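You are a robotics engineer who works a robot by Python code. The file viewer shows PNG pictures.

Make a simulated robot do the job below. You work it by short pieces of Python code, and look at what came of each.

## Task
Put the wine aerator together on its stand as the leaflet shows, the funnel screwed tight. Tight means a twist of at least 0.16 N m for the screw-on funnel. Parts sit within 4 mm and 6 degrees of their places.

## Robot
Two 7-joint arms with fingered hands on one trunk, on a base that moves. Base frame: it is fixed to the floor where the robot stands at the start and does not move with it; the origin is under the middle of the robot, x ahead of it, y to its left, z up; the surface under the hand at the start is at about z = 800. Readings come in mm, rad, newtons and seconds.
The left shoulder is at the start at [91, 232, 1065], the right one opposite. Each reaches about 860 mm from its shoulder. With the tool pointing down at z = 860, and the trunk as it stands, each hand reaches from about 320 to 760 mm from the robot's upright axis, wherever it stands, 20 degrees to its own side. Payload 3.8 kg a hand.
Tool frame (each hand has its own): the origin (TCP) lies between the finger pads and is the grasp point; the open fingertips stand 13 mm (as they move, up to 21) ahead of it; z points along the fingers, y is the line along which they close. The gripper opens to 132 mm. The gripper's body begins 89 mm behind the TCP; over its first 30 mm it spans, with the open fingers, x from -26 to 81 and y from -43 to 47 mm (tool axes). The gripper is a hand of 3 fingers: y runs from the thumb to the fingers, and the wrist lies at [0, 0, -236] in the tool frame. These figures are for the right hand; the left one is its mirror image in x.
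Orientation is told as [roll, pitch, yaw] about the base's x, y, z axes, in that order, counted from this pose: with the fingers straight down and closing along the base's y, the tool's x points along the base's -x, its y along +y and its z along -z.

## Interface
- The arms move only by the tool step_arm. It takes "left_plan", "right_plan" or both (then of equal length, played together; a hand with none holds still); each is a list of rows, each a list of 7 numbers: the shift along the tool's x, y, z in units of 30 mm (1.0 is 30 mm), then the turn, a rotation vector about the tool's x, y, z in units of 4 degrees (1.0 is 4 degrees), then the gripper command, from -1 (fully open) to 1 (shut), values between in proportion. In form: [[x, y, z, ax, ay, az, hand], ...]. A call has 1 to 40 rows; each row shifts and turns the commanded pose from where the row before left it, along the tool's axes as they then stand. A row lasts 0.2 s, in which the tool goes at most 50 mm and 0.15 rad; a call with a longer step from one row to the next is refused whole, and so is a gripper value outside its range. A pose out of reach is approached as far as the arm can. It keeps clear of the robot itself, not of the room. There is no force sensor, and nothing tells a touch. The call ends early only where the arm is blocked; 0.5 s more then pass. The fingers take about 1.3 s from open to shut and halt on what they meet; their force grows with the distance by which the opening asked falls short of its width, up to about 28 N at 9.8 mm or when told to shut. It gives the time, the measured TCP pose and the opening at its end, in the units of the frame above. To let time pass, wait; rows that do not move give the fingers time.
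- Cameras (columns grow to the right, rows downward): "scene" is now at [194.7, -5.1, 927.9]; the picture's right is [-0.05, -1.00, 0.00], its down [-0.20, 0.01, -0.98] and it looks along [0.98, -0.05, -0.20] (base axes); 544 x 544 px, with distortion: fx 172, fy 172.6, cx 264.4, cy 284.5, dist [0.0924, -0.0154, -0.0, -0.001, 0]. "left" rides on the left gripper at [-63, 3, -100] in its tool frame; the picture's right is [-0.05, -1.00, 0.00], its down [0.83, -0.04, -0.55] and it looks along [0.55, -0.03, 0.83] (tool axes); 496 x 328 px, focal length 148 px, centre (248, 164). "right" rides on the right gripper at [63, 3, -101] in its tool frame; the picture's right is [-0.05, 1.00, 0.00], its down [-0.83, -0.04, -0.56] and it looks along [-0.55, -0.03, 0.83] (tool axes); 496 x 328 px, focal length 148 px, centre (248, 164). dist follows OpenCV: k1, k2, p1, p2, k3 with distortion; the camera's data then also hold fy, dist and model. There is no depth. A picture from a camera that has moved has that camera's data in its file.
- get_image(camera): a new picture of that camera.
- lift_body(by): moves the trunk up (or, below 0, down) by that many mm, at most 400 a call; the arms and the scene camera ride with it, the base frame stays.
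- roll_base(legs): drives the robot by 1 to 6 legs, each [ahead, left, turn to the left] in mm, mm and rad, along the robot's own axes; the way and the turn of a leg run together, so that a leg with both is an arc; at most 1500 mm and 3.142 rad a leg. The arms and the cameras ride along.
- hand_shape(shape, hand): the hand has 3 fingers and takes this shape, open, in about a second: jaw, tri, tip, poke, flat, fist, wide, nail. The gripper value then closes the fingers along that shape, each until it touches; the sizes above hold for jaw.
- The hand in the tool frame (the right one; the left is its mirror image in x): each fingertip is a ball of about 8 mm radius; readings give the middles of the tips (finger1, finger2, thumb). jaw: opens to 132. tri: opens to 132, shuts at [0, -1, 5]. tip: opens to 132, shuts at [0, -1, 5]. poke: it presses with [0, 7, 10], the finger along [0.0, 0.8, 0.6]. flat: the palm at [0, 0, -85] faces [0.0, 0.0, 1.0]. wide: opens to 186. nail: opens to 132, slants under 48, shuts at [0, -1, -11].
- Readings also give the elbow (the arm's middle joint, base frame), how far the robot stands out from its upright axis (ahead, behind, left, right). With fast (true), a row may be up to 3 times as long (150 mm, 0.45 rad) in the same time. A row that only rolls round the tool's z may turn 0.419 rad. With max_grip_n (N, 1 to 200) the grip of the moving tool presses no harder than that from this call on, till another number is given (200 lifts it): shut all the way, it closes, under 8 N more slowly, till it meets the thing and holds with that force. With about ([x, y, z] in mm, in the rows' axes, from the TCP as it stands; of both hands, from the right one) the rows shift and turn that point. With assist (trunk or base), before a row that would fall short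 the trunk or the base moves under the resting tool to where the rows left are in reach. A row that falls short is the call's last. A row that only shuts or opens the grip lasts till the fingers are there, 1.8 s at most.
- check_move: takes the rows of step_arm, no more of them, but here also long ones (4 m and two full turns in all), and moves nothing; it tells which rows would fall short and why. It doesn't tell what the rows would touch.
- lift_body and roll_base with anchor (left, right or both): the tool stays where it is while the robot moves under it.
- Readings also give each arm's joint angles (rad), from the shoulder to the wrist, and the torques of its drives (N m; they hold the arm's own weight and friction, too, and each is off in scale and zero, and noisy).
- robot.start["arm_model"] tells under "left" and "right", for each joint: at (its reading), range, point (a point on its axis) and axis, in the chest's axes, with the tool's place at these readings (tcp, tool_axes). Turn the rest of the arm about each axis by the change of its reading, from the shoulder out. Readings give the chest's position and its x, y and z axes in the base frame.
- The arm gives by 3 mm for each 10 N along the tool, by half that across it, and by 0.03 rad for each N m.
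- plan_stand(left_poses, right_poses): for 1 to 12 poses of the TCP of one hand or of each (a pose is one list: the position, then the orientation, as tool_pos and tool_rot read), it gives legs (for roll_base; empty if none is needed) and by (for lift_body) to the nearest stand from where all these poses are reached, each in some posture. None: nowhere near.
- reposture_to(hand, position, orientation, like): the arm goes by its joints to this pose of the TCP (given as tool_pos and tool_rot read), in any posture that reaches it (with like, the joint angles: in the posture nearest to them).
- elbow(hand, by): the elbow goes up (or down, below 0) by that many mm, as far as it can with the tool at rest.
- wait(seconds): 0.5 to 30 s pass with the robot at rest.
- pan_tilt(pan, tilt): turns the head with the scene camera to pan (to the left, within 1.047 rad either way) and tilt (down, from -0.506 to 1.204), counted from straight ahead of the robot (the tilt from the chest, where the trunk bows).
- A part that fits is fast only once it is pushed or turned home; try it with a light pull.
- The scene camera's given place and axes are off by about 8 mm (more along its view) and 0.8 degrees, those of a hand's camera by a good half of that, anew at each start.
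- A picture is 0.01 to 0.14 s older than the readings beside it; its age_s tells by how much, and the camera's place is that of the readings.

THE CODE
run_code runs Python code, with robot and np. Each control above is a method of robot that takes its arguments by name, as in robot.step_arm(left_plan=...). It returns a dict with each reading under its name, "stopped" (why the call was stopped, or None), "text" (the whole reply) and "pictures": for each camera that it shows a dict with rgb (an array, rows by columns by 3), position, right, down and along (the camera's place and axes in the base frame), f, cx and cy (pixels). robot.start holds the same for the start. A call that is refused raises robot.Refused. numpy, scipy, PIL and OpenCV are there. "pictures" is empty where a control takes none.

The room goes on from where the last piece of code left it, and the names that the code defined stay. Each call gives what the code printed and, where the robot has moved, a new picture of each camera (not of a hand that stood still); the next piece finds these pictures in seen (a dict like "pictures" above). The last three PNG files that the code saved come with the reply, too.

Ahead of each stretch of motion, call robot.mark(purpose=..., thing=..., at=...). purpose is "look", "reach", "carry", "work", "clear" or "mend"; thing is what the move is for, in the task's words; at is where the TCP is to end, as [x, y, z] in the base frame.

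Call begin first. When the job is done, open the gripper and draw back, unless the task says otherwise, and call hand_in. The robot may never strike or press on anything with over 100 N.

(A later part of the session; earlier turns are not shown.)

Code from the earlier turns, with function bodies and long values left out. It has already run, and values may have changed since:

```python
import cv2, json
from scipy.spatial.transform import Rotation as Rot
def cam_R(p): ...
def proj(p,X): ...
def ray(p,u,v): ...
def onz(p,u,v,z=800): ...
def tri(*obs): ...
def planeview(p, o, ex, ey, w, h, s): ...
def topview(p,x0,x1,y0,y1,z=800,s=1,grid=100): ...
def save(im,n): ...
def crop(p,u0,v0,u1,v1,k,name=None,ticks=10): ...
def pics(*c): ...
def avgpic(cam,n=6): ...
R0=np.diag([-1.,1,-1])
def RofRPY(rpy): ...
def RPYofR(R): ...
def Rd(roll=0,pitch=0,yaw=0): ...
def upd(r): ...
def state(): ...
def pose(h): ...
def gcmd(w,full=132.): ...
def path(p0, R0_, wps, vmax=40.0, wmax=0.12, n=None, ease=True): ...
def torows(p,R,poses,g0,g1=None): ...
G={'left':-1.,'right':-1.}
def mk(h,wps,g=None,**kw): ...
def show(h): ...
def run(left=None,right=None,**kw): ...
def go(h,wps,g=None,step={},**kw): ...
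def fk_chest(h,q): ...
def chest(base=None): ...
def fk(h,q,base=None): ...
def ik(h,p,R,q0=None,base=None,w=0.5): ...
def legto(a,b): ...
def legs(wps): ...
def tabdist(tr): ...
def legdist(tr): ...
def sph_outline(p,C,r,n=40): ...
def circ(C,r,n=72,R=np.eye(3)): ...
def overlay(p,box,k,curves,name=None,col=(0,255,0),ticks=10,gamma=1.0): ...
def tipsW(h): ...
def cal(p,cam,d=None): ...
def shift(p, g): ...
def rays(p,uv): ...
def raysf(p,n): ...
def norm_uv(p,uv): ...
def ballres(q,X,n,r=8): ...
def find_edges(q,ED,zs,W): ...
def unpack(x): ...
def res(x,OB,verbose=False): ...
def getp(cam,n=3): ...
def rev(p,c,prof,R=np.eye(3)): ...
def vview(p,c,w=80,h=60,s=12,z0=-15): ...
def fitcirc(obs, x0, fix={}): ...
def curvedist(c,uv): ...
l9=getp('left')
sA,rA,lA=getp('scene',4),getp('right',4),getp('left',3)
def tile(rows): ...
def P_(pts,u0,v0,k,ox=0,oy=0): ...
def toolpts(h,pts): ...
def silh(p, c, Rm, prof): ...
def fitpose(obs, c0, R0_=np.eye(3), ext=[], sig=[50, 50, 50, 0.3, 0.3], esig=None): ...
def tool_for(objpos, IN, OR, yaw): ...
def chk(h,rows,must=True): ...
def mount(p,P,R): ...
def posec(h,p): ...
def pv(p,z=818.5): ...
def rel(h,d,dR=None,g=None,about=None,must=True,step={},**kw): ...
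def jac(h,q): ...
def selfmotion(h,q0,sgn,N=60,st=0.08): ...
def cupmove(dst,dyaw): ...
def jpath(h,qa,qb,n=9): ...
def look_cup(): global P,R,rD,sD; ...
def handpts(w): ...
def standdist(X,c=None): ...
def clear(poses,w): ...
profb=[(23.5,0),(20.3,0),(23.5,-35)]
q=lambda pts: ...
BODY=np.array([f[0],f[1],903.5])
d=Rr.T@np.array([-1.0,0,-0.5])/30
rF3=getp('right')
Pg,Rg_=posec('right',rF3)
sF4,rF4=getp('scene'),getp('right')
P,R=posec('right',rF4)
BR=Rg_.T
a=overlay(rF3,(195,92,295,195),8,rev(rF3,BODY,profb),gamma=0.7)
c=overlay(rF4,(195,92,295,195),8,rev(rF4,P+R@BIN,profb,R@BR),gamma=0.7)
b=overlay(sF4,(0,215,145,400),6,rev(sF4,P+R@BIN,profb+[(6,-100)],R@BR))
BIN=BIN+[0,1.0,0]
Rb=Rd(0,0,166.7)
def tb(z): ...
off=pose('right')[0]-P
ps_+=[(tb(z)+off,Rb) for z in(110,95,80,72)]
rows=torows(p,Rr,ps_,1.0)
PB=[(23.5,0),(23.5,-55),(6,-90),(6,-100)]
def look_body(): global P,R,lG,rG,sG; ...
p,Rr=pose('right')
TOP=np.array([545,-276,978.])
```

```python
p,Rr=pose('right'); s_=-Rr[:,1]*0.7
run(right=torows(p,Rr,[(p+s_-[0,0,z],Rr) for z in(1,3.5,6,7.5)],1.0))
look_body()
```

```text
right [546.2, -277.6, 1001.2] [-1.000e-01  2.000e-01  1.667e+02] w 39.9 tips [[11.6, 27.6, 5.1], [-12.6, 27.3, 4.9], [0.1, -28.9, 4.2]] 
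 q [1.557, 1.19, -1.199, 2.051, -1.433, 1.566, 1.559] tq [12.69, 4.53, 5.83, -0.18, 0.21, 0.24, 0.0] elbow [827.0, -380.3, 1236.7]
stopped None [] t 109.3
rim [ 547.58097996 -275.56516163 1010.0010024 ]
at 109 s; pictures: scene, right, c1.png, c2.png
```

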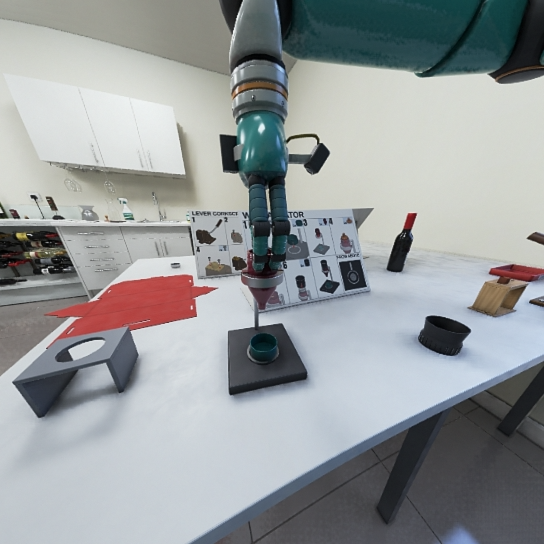

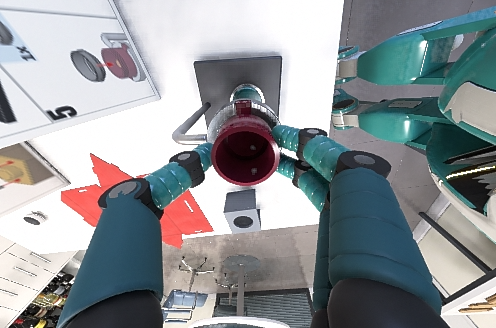

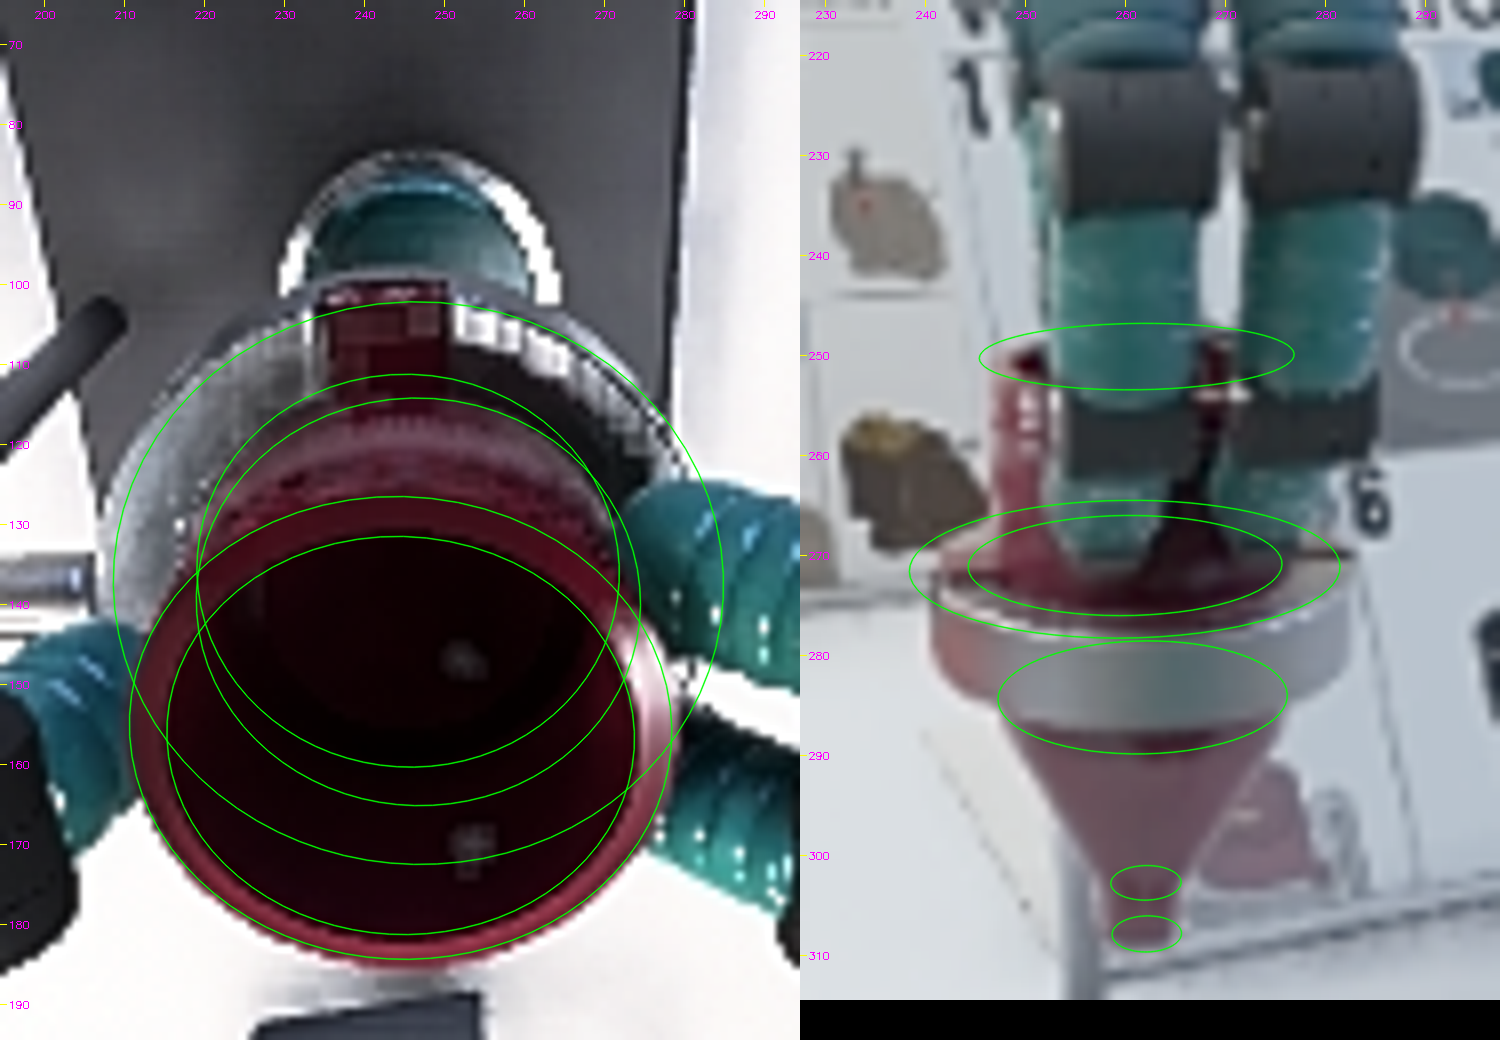

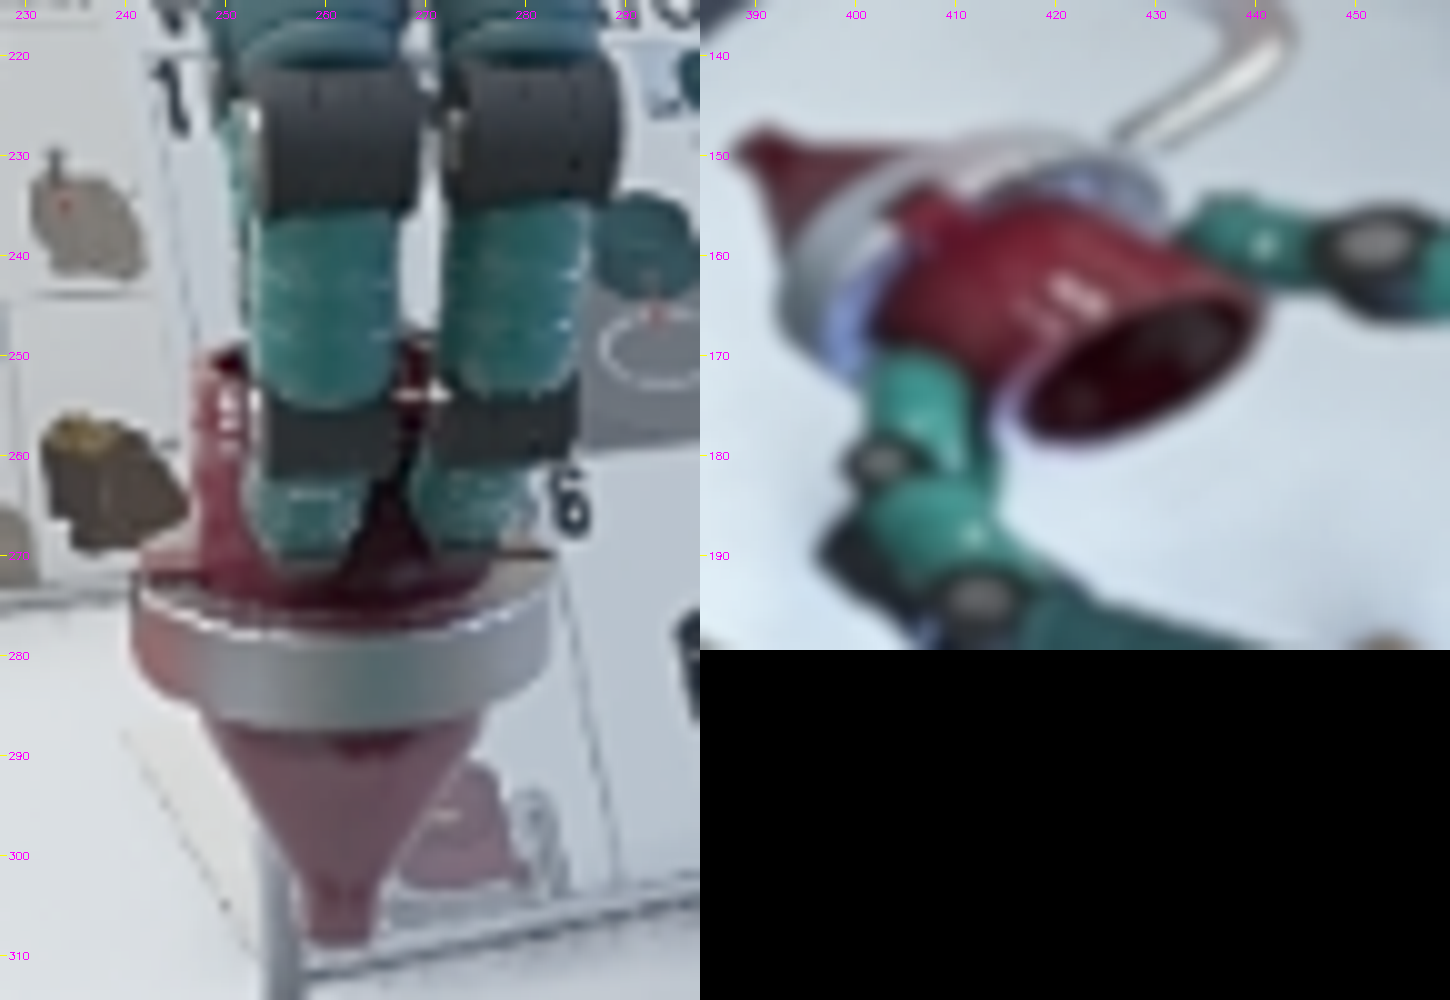

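```python
RIM=np.array([546.3,-276.8,1009.])
robot.mark(purpose="clear",thing="aerator body",at=[546,-277,1045])
p,Rr=pose('right')
rows=[[0,0,0,0,0,0,gcmd(66)]]+torows(p,Rr,[(p+[0,0,z],Rr) for z in(8,24,44)],gcmd(66)); 
G['right']=gcmd(66)
pr_=p+[0,0,44]
rowsR=rows+torows(pr_,Rr,path(pr_,Rr,[([600,-285,1085],Rd(0,0,168)),([745,-300,1100],Rd(0,0,172))],vmax=35)[1:],gcmd(66))
Rl_=Rd(0,0,150); DIN=np.array([-0.3,0.6,23.5])
tl=RIM+[0,0,22]-Rl_@DIN
rowsL=[[0,0,0,0,0,0,1.0]]*3+mk('left',[([380,-295,1120],Rd(0,0,135)),(tl+[-25,0,25],Rl_),(tl,Rl_)],vmax=34)
print(len(rowsR),len(rowsL)); chk('right',rowsR); chk('left',rowsL)
run(right=rowsR[:4])
robot.mark(purpose="carry",thing="orange insert (diffuser) of the wine aerator",at=tl.round().tolist())
run(right=rowsR[4:],left=rowsL[3:])
PD=[(19,0),(19,2)]
def look_diff():
    global sH,rH,lH,P,R
    sH,rH,lH=getp('scene'),getp('right'),getp('left'); P,R=posec('left',lH); c=P+R@DIN; print('disc',c,'rim',RIM)
    a=overlay(lH,(205,100,290,185),11,rev(lH,c,PD[:1],R@R0)+rev(lH,RIM,[(23.5,0),(20.5,0)]),gamma=0.8)
    b=overlay(sH,(232,210,292,295),11,rev(sH,c,PD[:1],R@R0)+rev(sH,RIM,[(23.5,0)]),gamma=0.7)
    u,v=proj(rH,RIM).astype(int); d=overlay(rH,(u-30,v-25,u+30,v+35),14,rev(rH,c,PD[:1],R@R0)+rev(rH,RIM,[(23.5,0)]))
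    save(tile([[a,b]]),'c1.png'); save(tile([[overlay(sH,(232,210,292,295),11,[],gamma=0.7),d]]),'c2.png')
look_diff()
```

```text
12 17
every row is in reach
left hand would fall short: row 14, 15, 16, 17 (row 14: the arm would meet the other arm; short by 29.0 mm and 0.052 rad; the last pose is in reach with the trunk moved by -100.0 mm; with assist the robot looks for a place from which the rows are in reach)
Traceback (most recent call last):
  File "code68", line 12, in <module>
    print(len(rowsR),len(rowsL)); chk('right',rowsR); chk('left',rowsL)
                                                      ~~~^^^^^^^^^^^^^^
  File "code39", line 5, in chk
    if must: assert ok
                    ^^
AssertionError
at 109 s; pictures: scene
```

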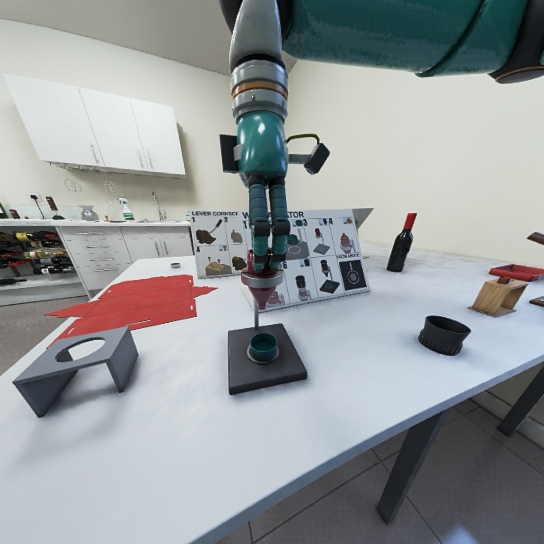

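```python
def chk2(left,right):
    n=max(len(left),len(right)); left=left+[[0,0,0,0,0,0,left[-1][6]]]*(n-len(left)); right=right+[[0,0,0,0,0,0,right[-1][6]]]*(n-len(right))
    t=robot.check_move(left_plan=left,right_plan=right)['text']; print(t.split('\n')[0]); assert t.startswith('every row')
chk2([[0,0,0,0,0,0,1.0]]+rowsL,rowsR)
robot.mark(purpose="clear",thing="aerator body",at=[546,-277,1045])
run(right=rowsR[:4])
robot.mark(purpose="carry",thing="orange insert (diffuser) of the wine aerator",at=tl.round().tolist())
run(right=rowsR[4:],left=rowsL[3:])
PD=[(19,0),(19,2)]
def look_diff():
    global sH,rH,lH,P,R
    sH,rH,lH=getp('scene'),getp('right'),getp('left'); P,R=posec('left',lH); c=P+R@DIN; print('disc',c,'rim',RIM)
    a=overlay(lH,(205,100,290,185),11,rev(lH,c,PD[:1],R@R0)+rev(lH,RIM,[(23.5,0),(20.5,0)]),gamma=0.8)
    b=overlay(sH,(232,210,292,295),11,rev(sH,c,PD[:1],R@R0)+rev(sH,RIM,[(23.5,0)]),gamma=0.7)
    u,v=proj(rH,RIM).astype(int); d=overlay(rH,(u-30,v-25,u+30,v+35),14,rev(rH,c,PD[:1],R@R0)+rev(rH,RIM,[(23.5,0)]))
    save(tile([[a,b]]),'c1.png'); save(tile([[overlay(sH,(232,210,292,295),11,[],gamma=0.7),d]]),'c2.png')
look_diff()
```

```text
every row is in reach
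right [545.7, -277.2, 1043.6] [ -0.2   0.2 166.7] w 65.3 tips [[11.8, 41.0, 5.3], [-11.9, 40.8, 5.8], [0.2, -41.8, 4.3]] 
 q [1.625, 1.201, -1.152, 2.021, -1.349, 1.639, 1.548] tq [12.78, 3.86, 6.49, -1.36, 0.05, -0.01, -0.01] elbow [823.7, -379.5, 1255.2]
stopped None [] t 111.3
left [550.5, -277.8, 1054.2] [-2.000e-01 -1.000e-01  1.499e+02] w 0.5 tips [[-11.6, 5.6, 4.0], [12.3, 7.4, 5.0], [-0.4, -9.3, 3.1]] 
 q [2.182, 0.079, -1.548, 1.007, -1.058, 1.456, 0.668] tq [15.5, 10.12, 3.43, -3.5, -0.22, 0.1, 0.2] elbow [282.1, -411.3, 1307.9]
right [745.4, -301.0, 1099.2] [ 2.000e-01 -1.000e-01  1.716e+02] w 65.3 tips [[11.8, 41.0, 5.3], [-11.9, 40.8, 5.8], [0.2, -41.8, 4.3]] 
 q [1.482, 1.785, -1.026, 2.009, -1.194, 1.7, 0.904] tq [7.84, 5.46, 6.09, -1.81, 0.03, -0.09, -0.03] elbow [928.9, -532.6, 1287.2]
stopped None [] t 114.5
disc [ 550.57479844 -278.52847903 1029.78981118] rim [ 546.3 -276.8 1009. ]
at 115 s; pictures: scene, right, left, c1.png, c2.png
```

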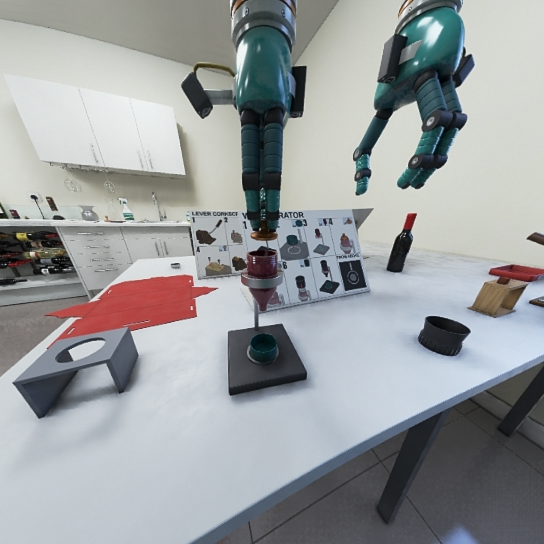

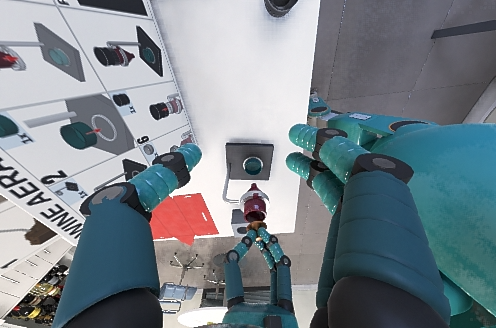

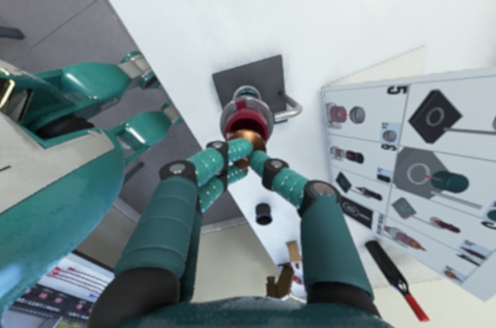

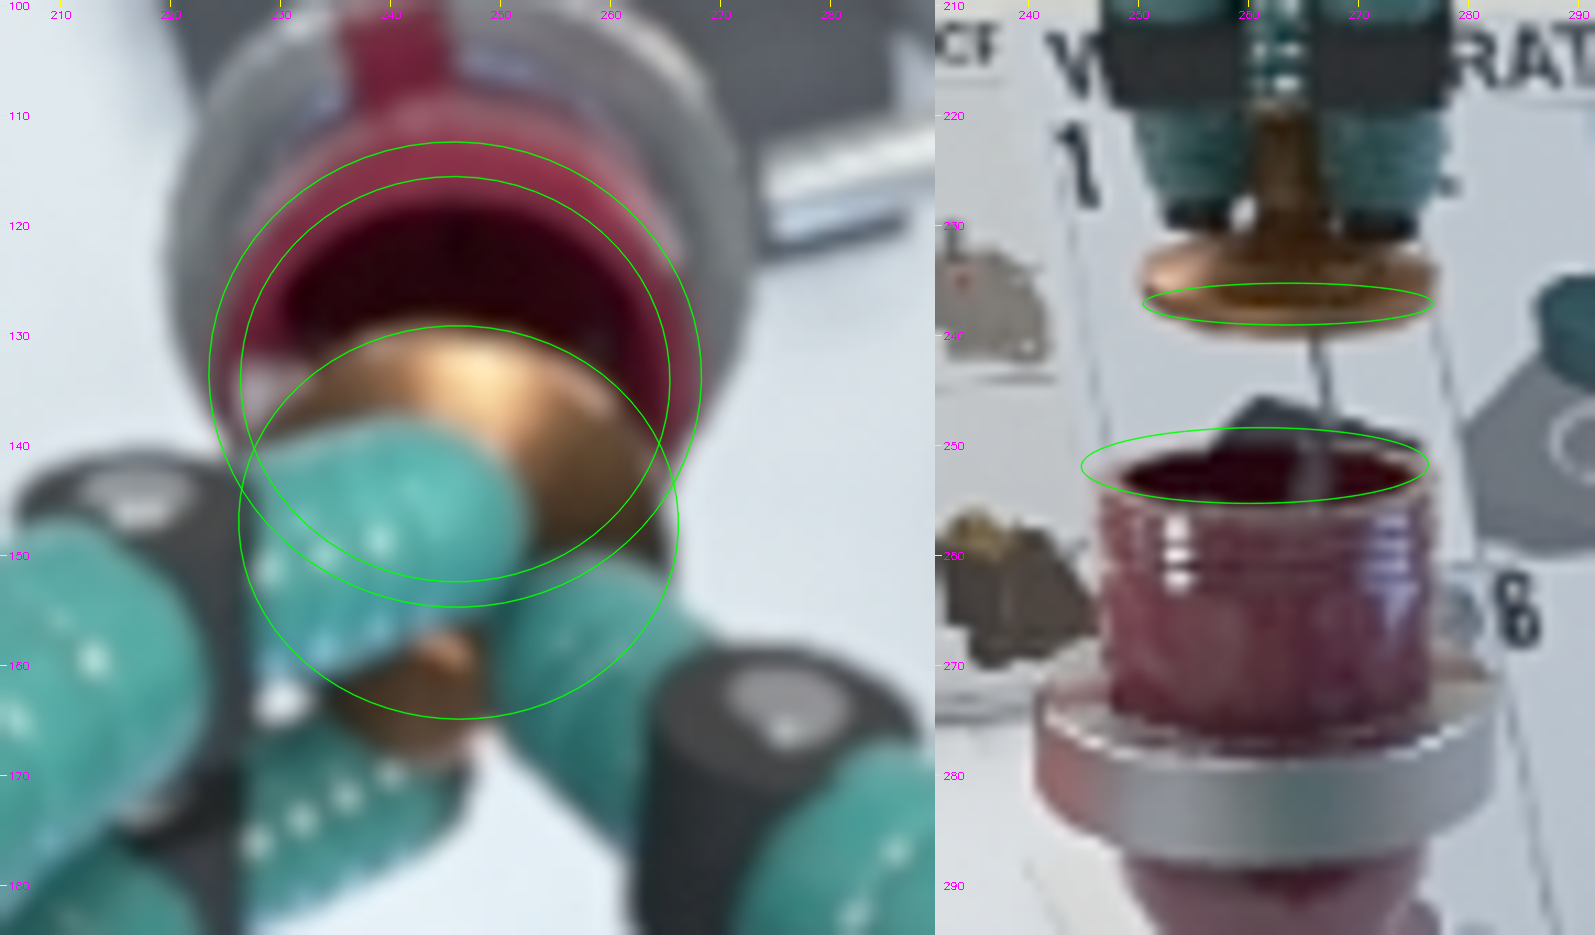

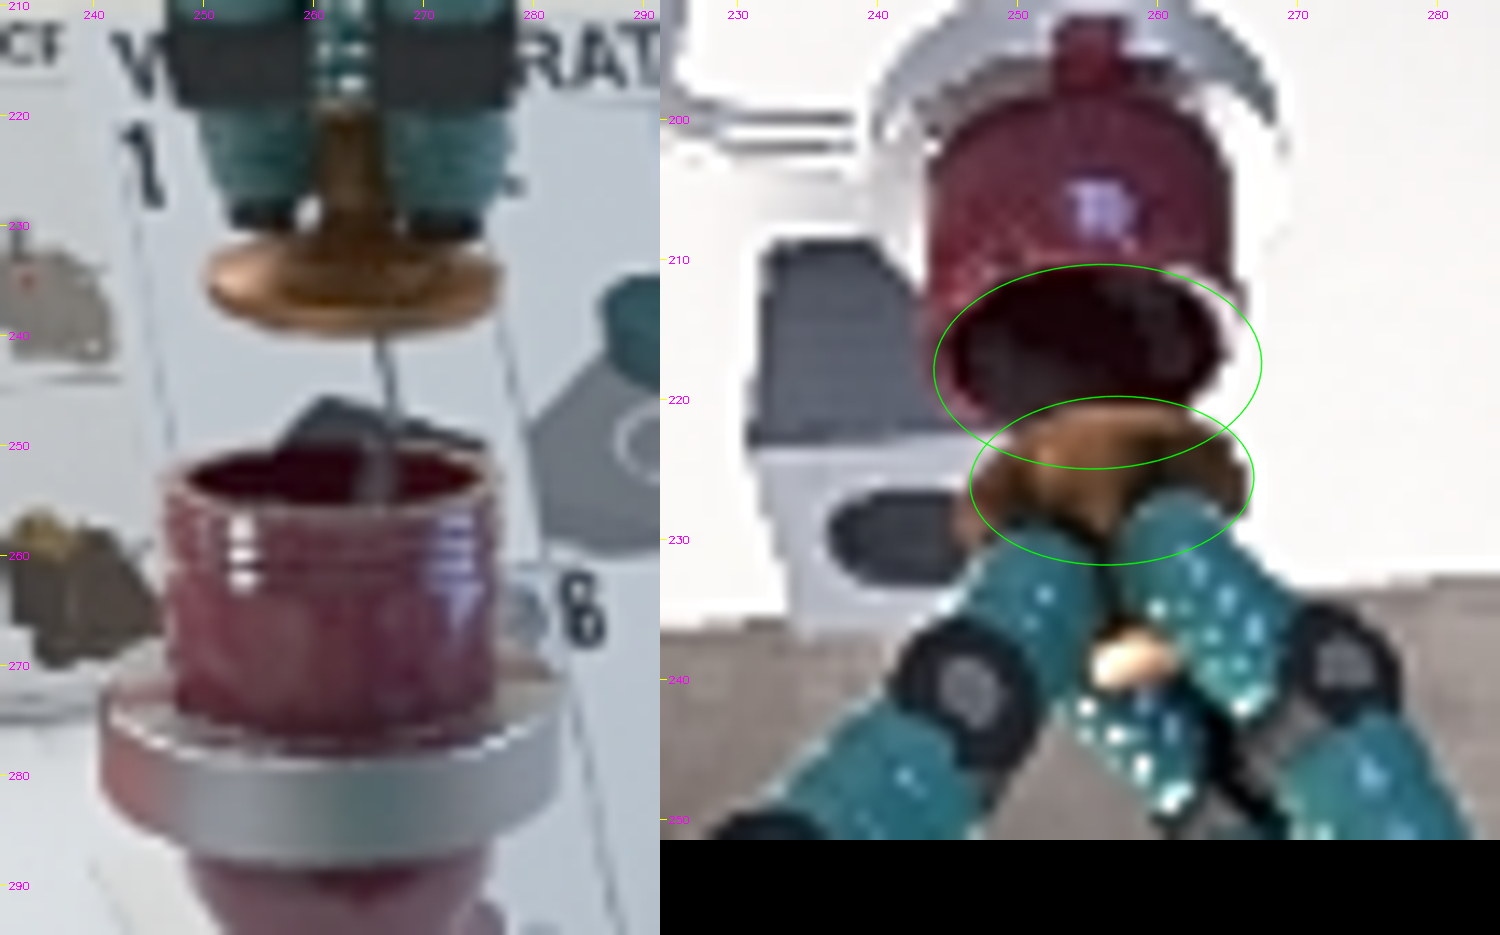

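```python
u,v=proj(rH,RIM).astype(int)
qs=lambda pts:P_(pts,232,210,11); qr_=lambda pts:P_(pts,u-30,v-25,14,660); ql_=lambda pts:P_(pts,205,100,11)
disc=lambda e:[(e[0],0),(e[0],2.5)]
cd,Rdsk,e_=fitpose([(sH,disc,qs([(206,285),(503,287),(350,339),(260,324),(440,326),(240,247),(470,247)])),
 (rH,disc,qr_([(1110,405),(1000,447),(1220,440),(955,515),(1250,485)])),
 (lH,disc,ql_([(450,322),(330,362),(570,355),(640,440),(672,560)])),
 (lH,[(6,24)],ql_([(400,767),(325,700),(478,700),(400,632)])),(rH,[(6,24)],qr_([(1092,660),(1133,688),(1140,630)])),(sH,[(6,14),(6,24)],qs([(345,103)]))],P+R@DIN,ext=[19],esig=[0.5])
print('axis in tool',R.T@Rdsk[:,2],'centre in tool',R.T@(cd-P))
rimf,e=fitcirc([(sH,qs([(185,478),(483,475),(340,508),(260,447),(410,447)])),(rH,qr_([(950,350),(1222,345),(1090,268),(1010,290),(1170,285)])),(lH,ql_([(450,205),(285,300),(350,232),(560,232),(625,300)]))],[546,-277,1008,20.5]); print(rimf,e)
PDf=[(19,0),(19,2.5),(6,24)]
a=overlay(lH,(205,100,290,185),9,rev(lH,cd,PDf,Rdsk)+rev(lH,rimf[:3],[(20.5,0)]),gamma=0.8)
b=overlay(sH,(240,210,285,265),13,rev(sH,cd,PDf,Rdsk)+rev(sH,rimf[:3],[(20.5,0)]),gamma=0.7)
d=overlay(rH,(u-20,v-12,u+20,v+30),14,rev(rH,cd,PDf,Rdsk)+rev(rH,rimf[:3],[(20.5,0)])); save(tile([[a,b,d]]),'c1.png')
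```

```text
c [ 550.4 -279.9 1029.9] axis [-0.005 -0.016  1.   ] tilt 1.0 ext [19.] res [-0.3 -0.1 -1.1 -0.2 -0.3 -2.1 -2.1  0.5  0.2  1.4 -1.9  1.1 -0.9  0.3
 -1.1 -0.1 -0.6  1.3  2.6 -3.2 -0.3 -0.3  0.2  0.2  0.4]
axis in tool [ 0.00162037  0.01423679 -0.99989734] centre in tool [ 0.21568117  1.847732   23.34756929]
[ 548.1 -277.2 1007.6   19.4] [ 0.6  0.7  0.2  0.  -0.   0.9 -0.8 -0.1 -0.1 -0.5 -0.  -0.   0.2 -0.1
 -0.6]
at 115 s; pictures: c1.png
```

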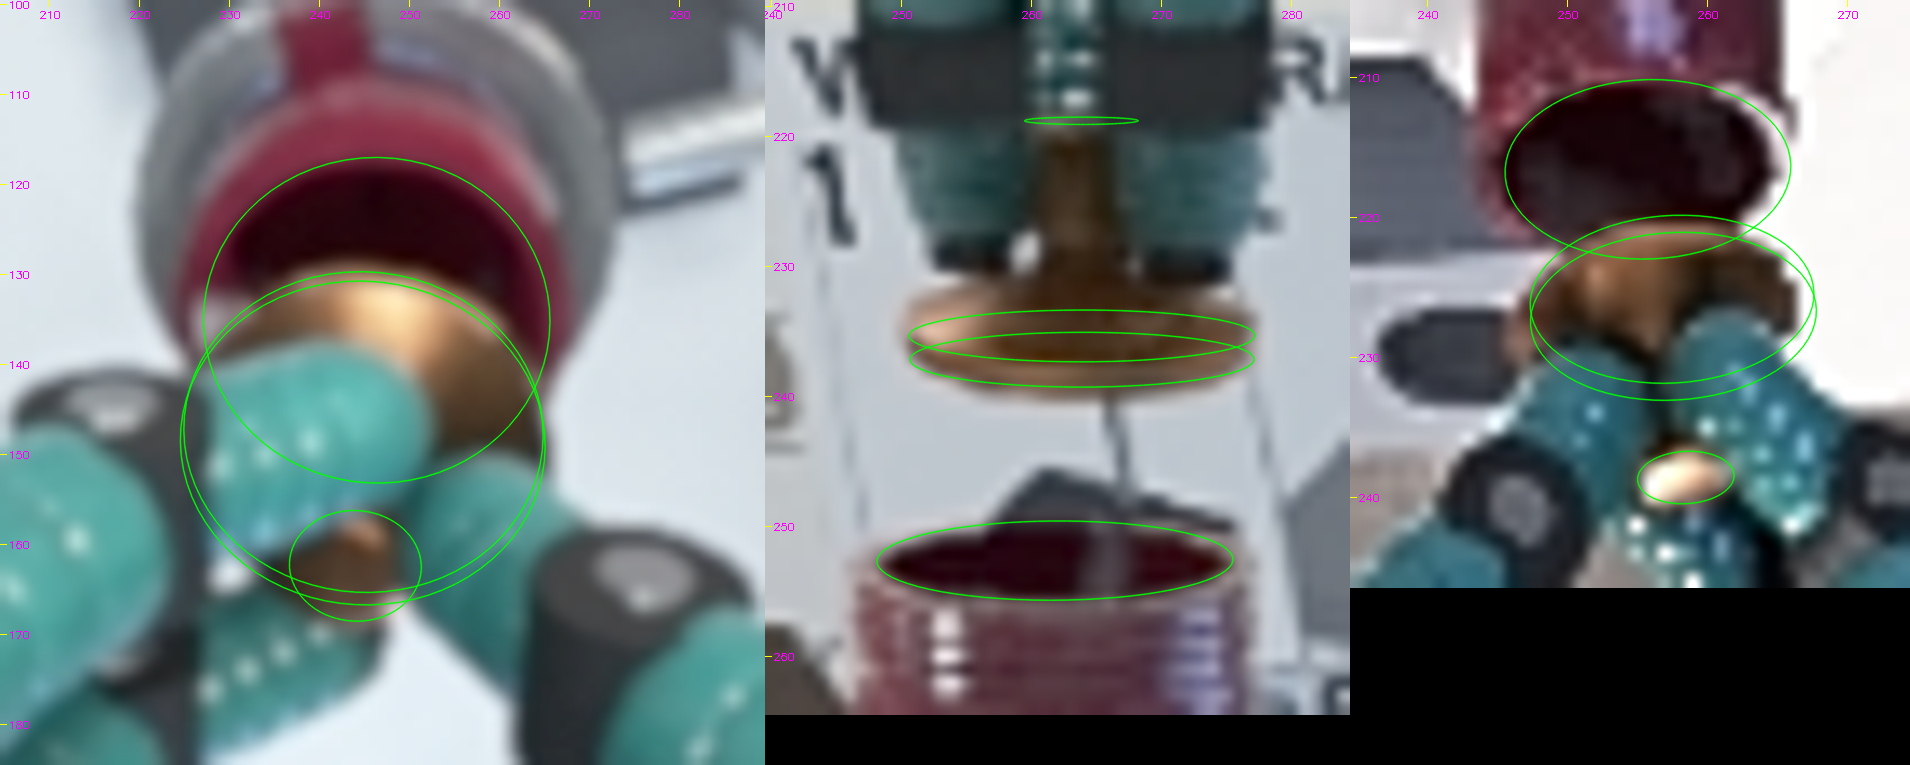

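```python
def silh(p,c,Rm,prof):
    pts=np.vstack(rev(p,c,prof,Rm)); h=pts[cv2.convexHull(pts.astype(np.float32),returnPoints=False)[:,0]]; return np.vstack([h,h[:1]])
cd,Rdsk,e_=fitpose([(sH,disc,qs([(206,285),(503,287),(350,339),(260,324),(440,326),(240,247),(470,247)])),
 (rH,disc,qr_([(1110,405),(1000,447),(1220,440),(955,515),(1250,485)])),
 (lH,disc,ql_([(450,322),(330,362),(570,355),(640,440),(672,560)])),
 (lH,[(6,24)],ql_([(400,767),(325,700),(478,700),(400,632)])),(rH,[(6,24)],qr_([(1092,660),(1133,688),(1140,630)])),(sH,[(6,14),(6,24)],qs([(345,103)]))],P+R@DIN,ext=[19],esig=[0.5])
print('axis in tool',R.T@Rdsk[:,2],'centre in tool',R.T@(cd-P))
a=overlay(lH,(205,100,290,185),9,rev(lH,cd,PDf,Rdsk),gamma=0.8)
b=overlay(sH,(240,210,285,265),13,rev(sH,cd,PDf,Rdsk),gamma=0.7)
d=overlay(rH,(u-20,v-12,u+20,v+30),14,rev(rH,cd,PDf,Rdsk)); save(tile([[a,b,d]]),'c1.png')
save(tile([[crop(p_,215,120,280,180,10) for p_ in(l9,lA,lH)]]),'c2.png')
```

```text
c [ 550.5 -278.7 1030.8] axis [-0.035 -0.147  0.988] tilt 8.7 ext [19.1] res [-0.  -0.4  0.1  0.3  0.7 -0.1 -0.8  0.  -0.5  1.4 -1.2  0.5 -0.9  0.2
 -1.   0.5  0.5  0.3  0.2 -0.6  0.1  1.1 -0.2  0.8  1.4]
axis in tool [ 0.04110266  0.14293127 -0.98887877] centre in tool [-0.29885564  0.8183423  22.50805049]
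at 115 s; pictures: c1.png, c2.png
```

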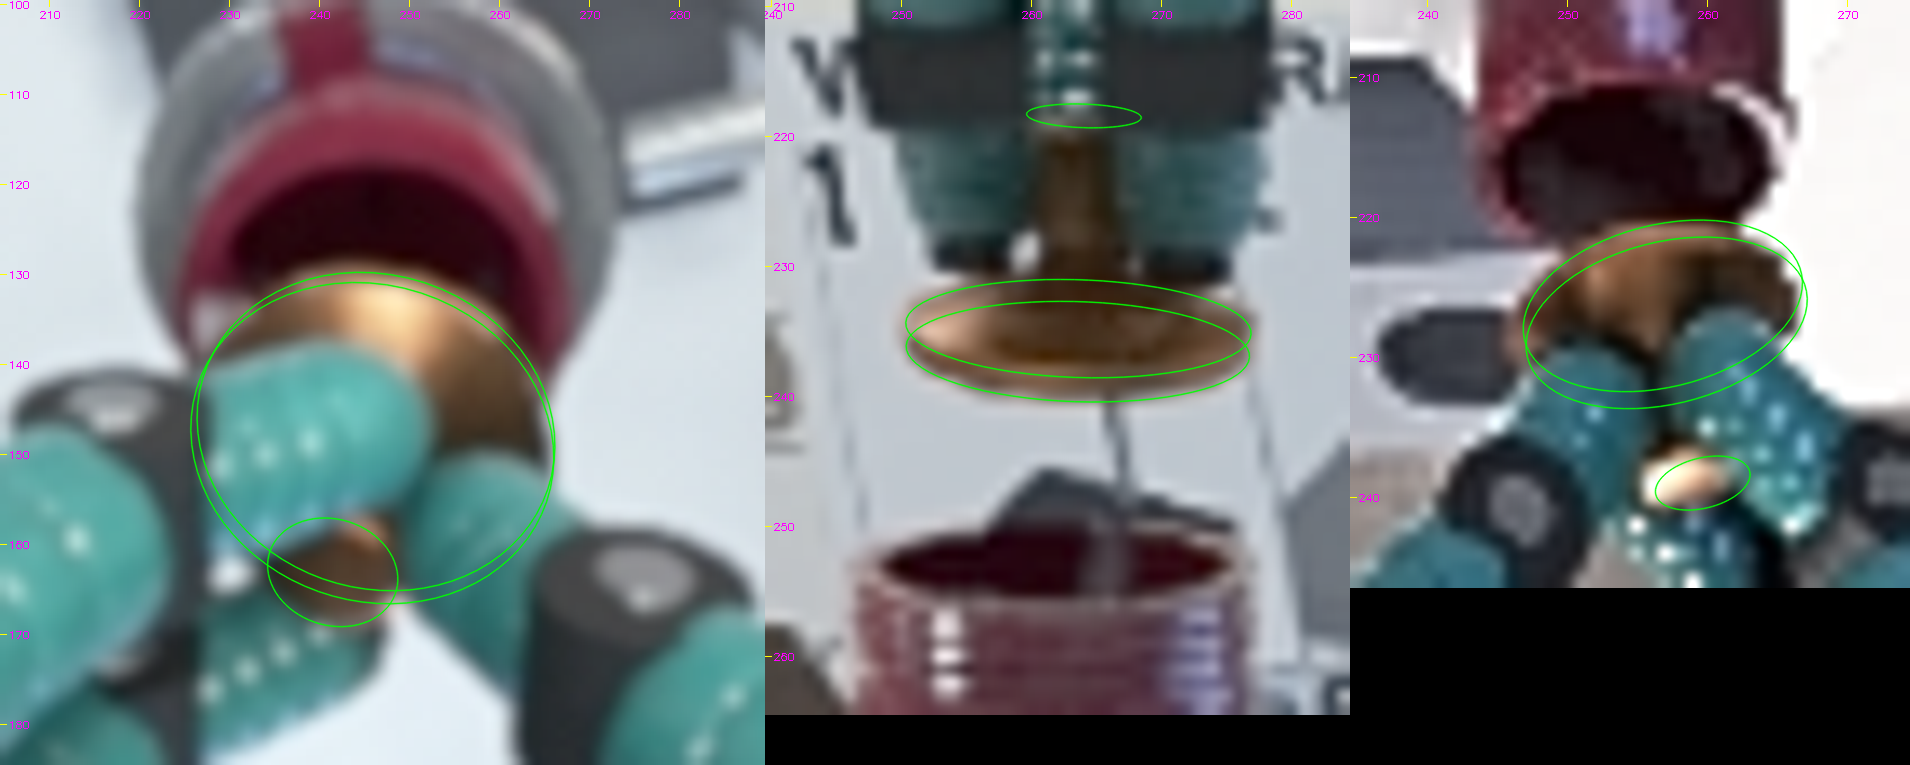

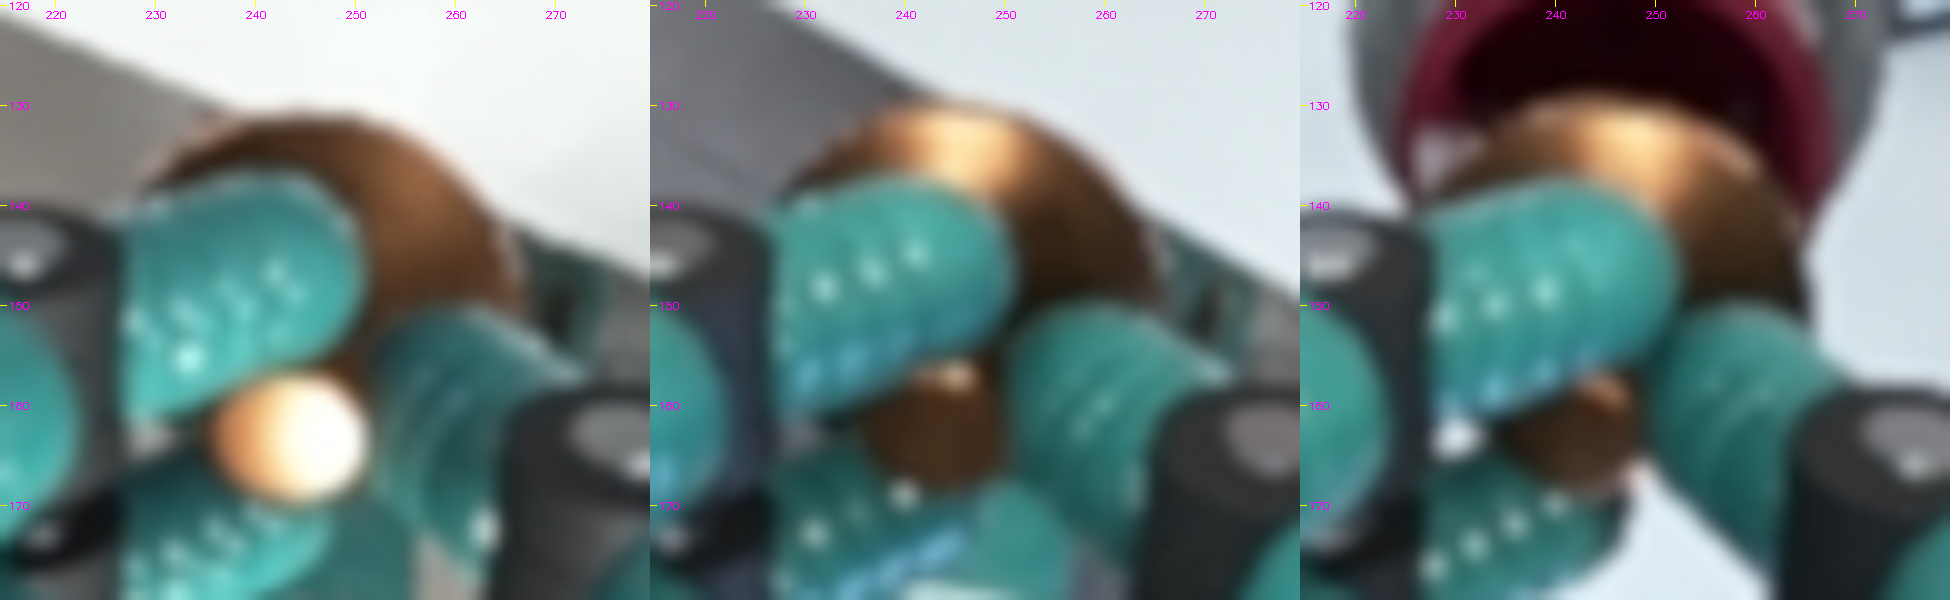

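```python
RIM=np.array([548.1,-277.2,1007.6])
ax=np.array([-0.045,-0.135,1.]); ax/=np.linalg.norm(ax); rv=np.cross(ax,[0,0,1]); dR=Rot.from_rotvec(rv/np.linalg.norm(rv)*np.arcsin(np.linalg.norm(rv))).as_matrix()
DIN=R.T@(cd-P); DR=R.T@Rot.from_rotvec(-rv).as_matrix()
off=pose('left')[0]-P
rel('left',RIM+[0,0,4]-cd,dR,about=cd+off,vmax=8,wmax=0.05)
def look_diff():
    global sH,rH,lH,P,R
    sH,rH,lH=getp('scene'),getp('right'),getp('left'); P,R=posec('left',lH); c=P+R@DIN; print('disc',c,'rim',RIM,(tipsW('left')-RIM).round(1))
    a=overlay(lH,(210,110,280,180),10,[],gamma=0.8)
    b=overlay(sH,(240,225,285,275),14,[],gamma=0.7)
    d=overlay(rH,(u-20,v-16,u+20,v+26),16,[]); save(tile([[a,b,d]]),'c1.png')
look_diff()
```

```text
every row is in reach
left [546.7, -272.6, 1034.4] [  7.8   1.6 150.2] w 0.5 tips [[-11.6, 5.6, 4.0], [12.3, 7.4, 5.0], [-0.4, -9.3, 3.1]] 
 q [2.121, -0.051, -1.55, 0.719, -1.005, 1.611, 0.513] tq [16.11, 9.72, 2.56, -3.35, 0.0, 0.29, 0.14] elbow [312.7, -416.0, 1275.9]
stopped None [] t 115.7
disc [ 546.74012074 -275.88101473 1012.10529365] rim [ 548.1 -277.2 1007.6] [[-14.4   5.   23.3]
 [  5.4  -8.5  23.2]
 [  2.7  12.4  22.4]]
at 116 s; pictures: scene, left, c1.png
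```

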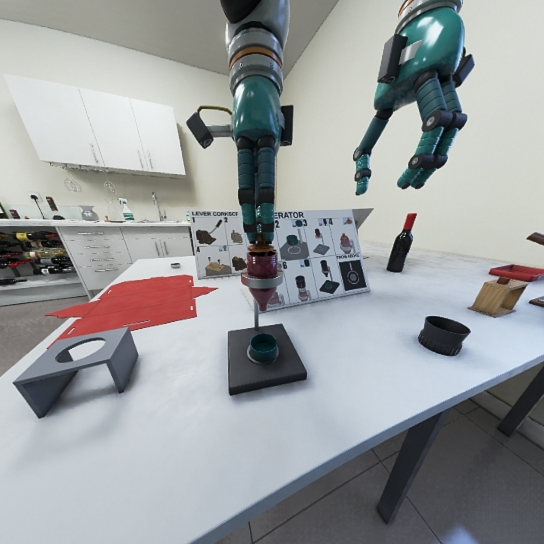

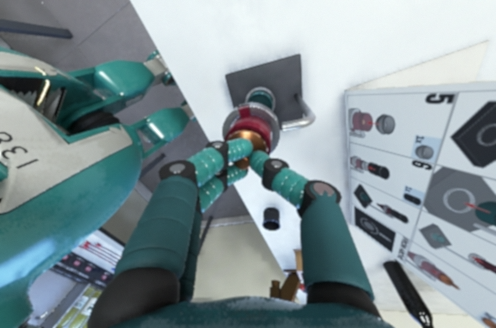

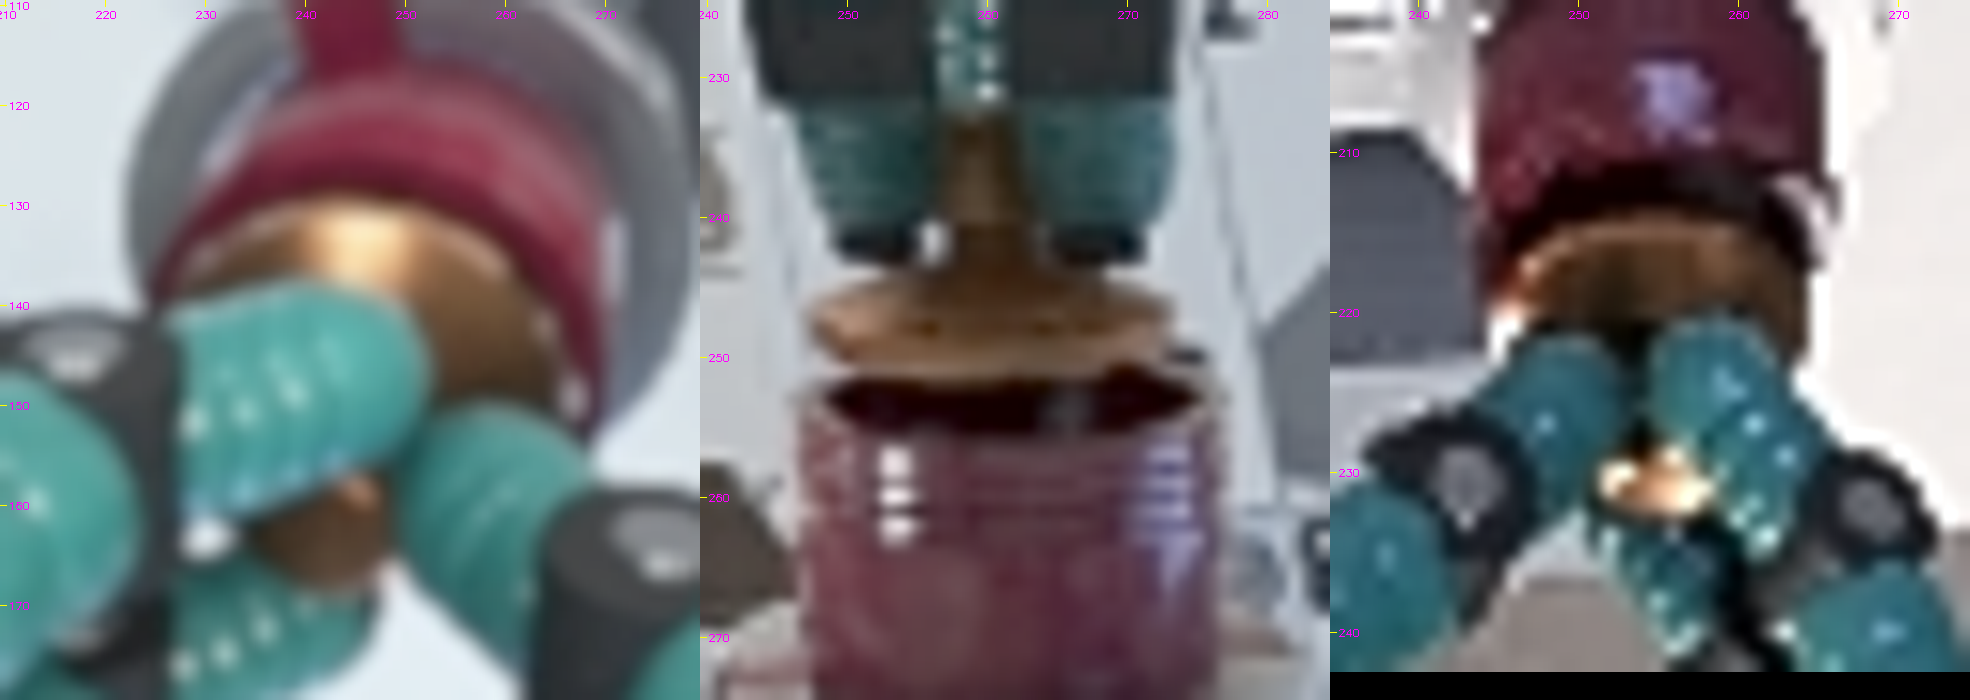

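```python
p,Rr=pose('left'); s_=np.array([2.0,-0.8,0])
run(left=torows(p,Rr,[(p+s_-[0,0,z],Rr) for z in(0.5,2,5,8,11,12.5)],1.0))
look_diff()
```

```text
left [549.3, -273.3, 1022.3] [  7.7   1.5 150.1] w 0.5 tips [[-11.6, 5.6, 4.0], [12.3, 7.4, 5.0], [-0.4, -9.3, 3.1]] 
 q [2.103, -0.059, -1.559, 0.73, -1.016, 1.588, 0.52] tq [15.07, 9.78, 2.5, -3.12, -0.03, 0.23, 0.19] elbow [315.6, -417.8, 1268.1]
stopped None [] t 117.3
disc [ 549.52504857 -276.62921867 1000.56458365] rim [ 548.1 -277.2 1007.6] [[-11.8   4.4  11.2]
 [  8.   -9.2  11.1]
 [  5.3  11.7  10.4]]
at 117 s; pictures: scene, left, c1.png
```

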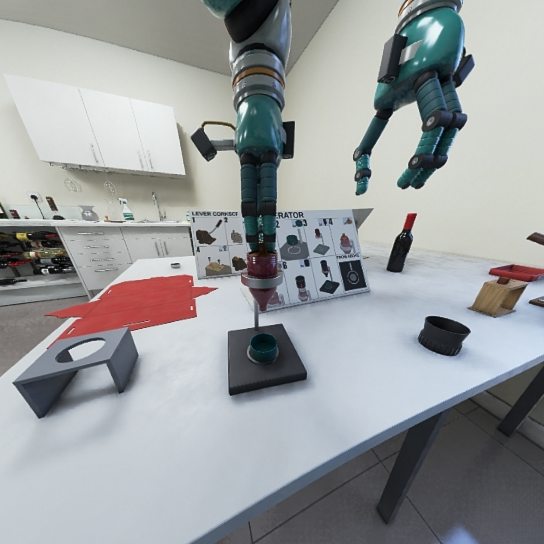

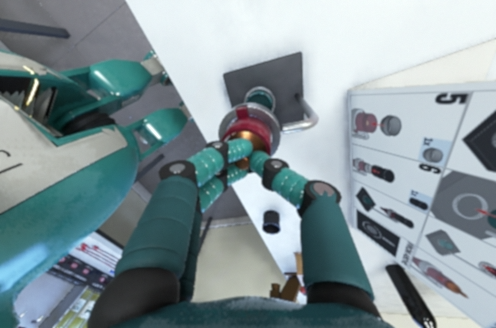

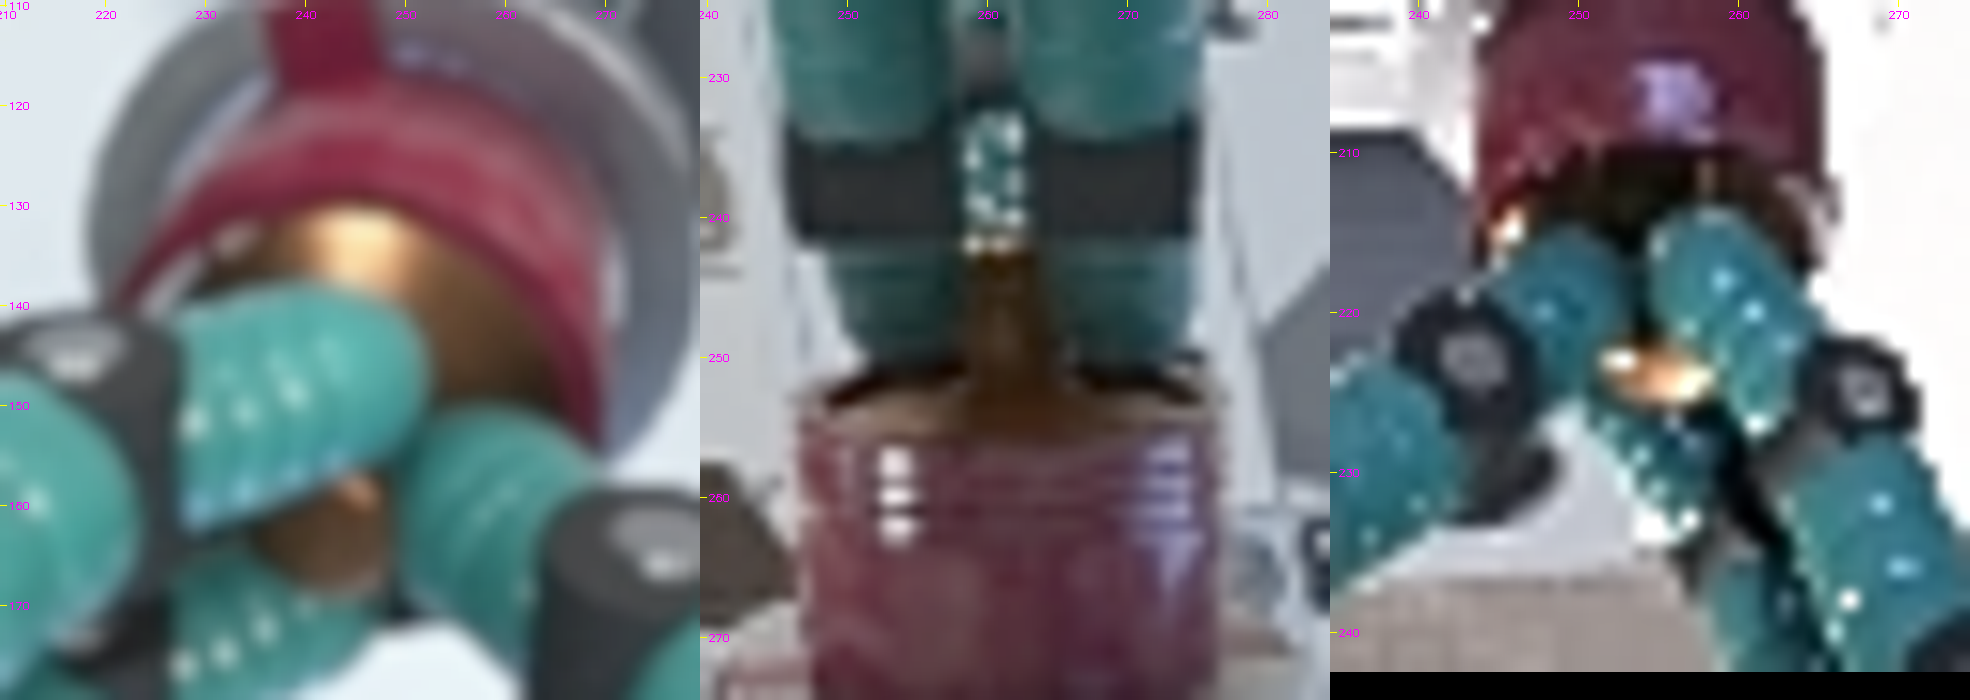

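```python
robot.mark(purpose="clear",thing="orange insert (diffuser) of the wine aerator",at=[549,-273,1022])
run(left=[[0,-0.8/30,0,0,0,0,gcmd(6)],[0,0,0,0,0,0,gcmd(6)]])
look_diff()
```

```text
left [549.5, -273.6, 1022.4] [  7.6   1.5 150.2] w 6.3 tips [[-12.4, 10.8, 5.3], [12.1, 11.8, 4.9], [0.0, -11.6, 3.5]] 
 q [2.105, -0.061, -1.559, 0.726, -1.016, 1.59, 0.52] tq [15.37, 8.06, 2.77, -2.98, 0.26, 0.22, 0.17] elbow [315.1, -415.8, 1266.9]
stopped None [] t 118.5
disc [ 549.91252852 -276.55689738 1000.04812816] rim [ 548.1 -277.2 1007.6] [[-14.9  -0.2  10.6]
 [  5.8 -13.2  11.8]
 [  7.   13.1   9.8]]
at 119 s; pictures: scene, left, c1.png
```

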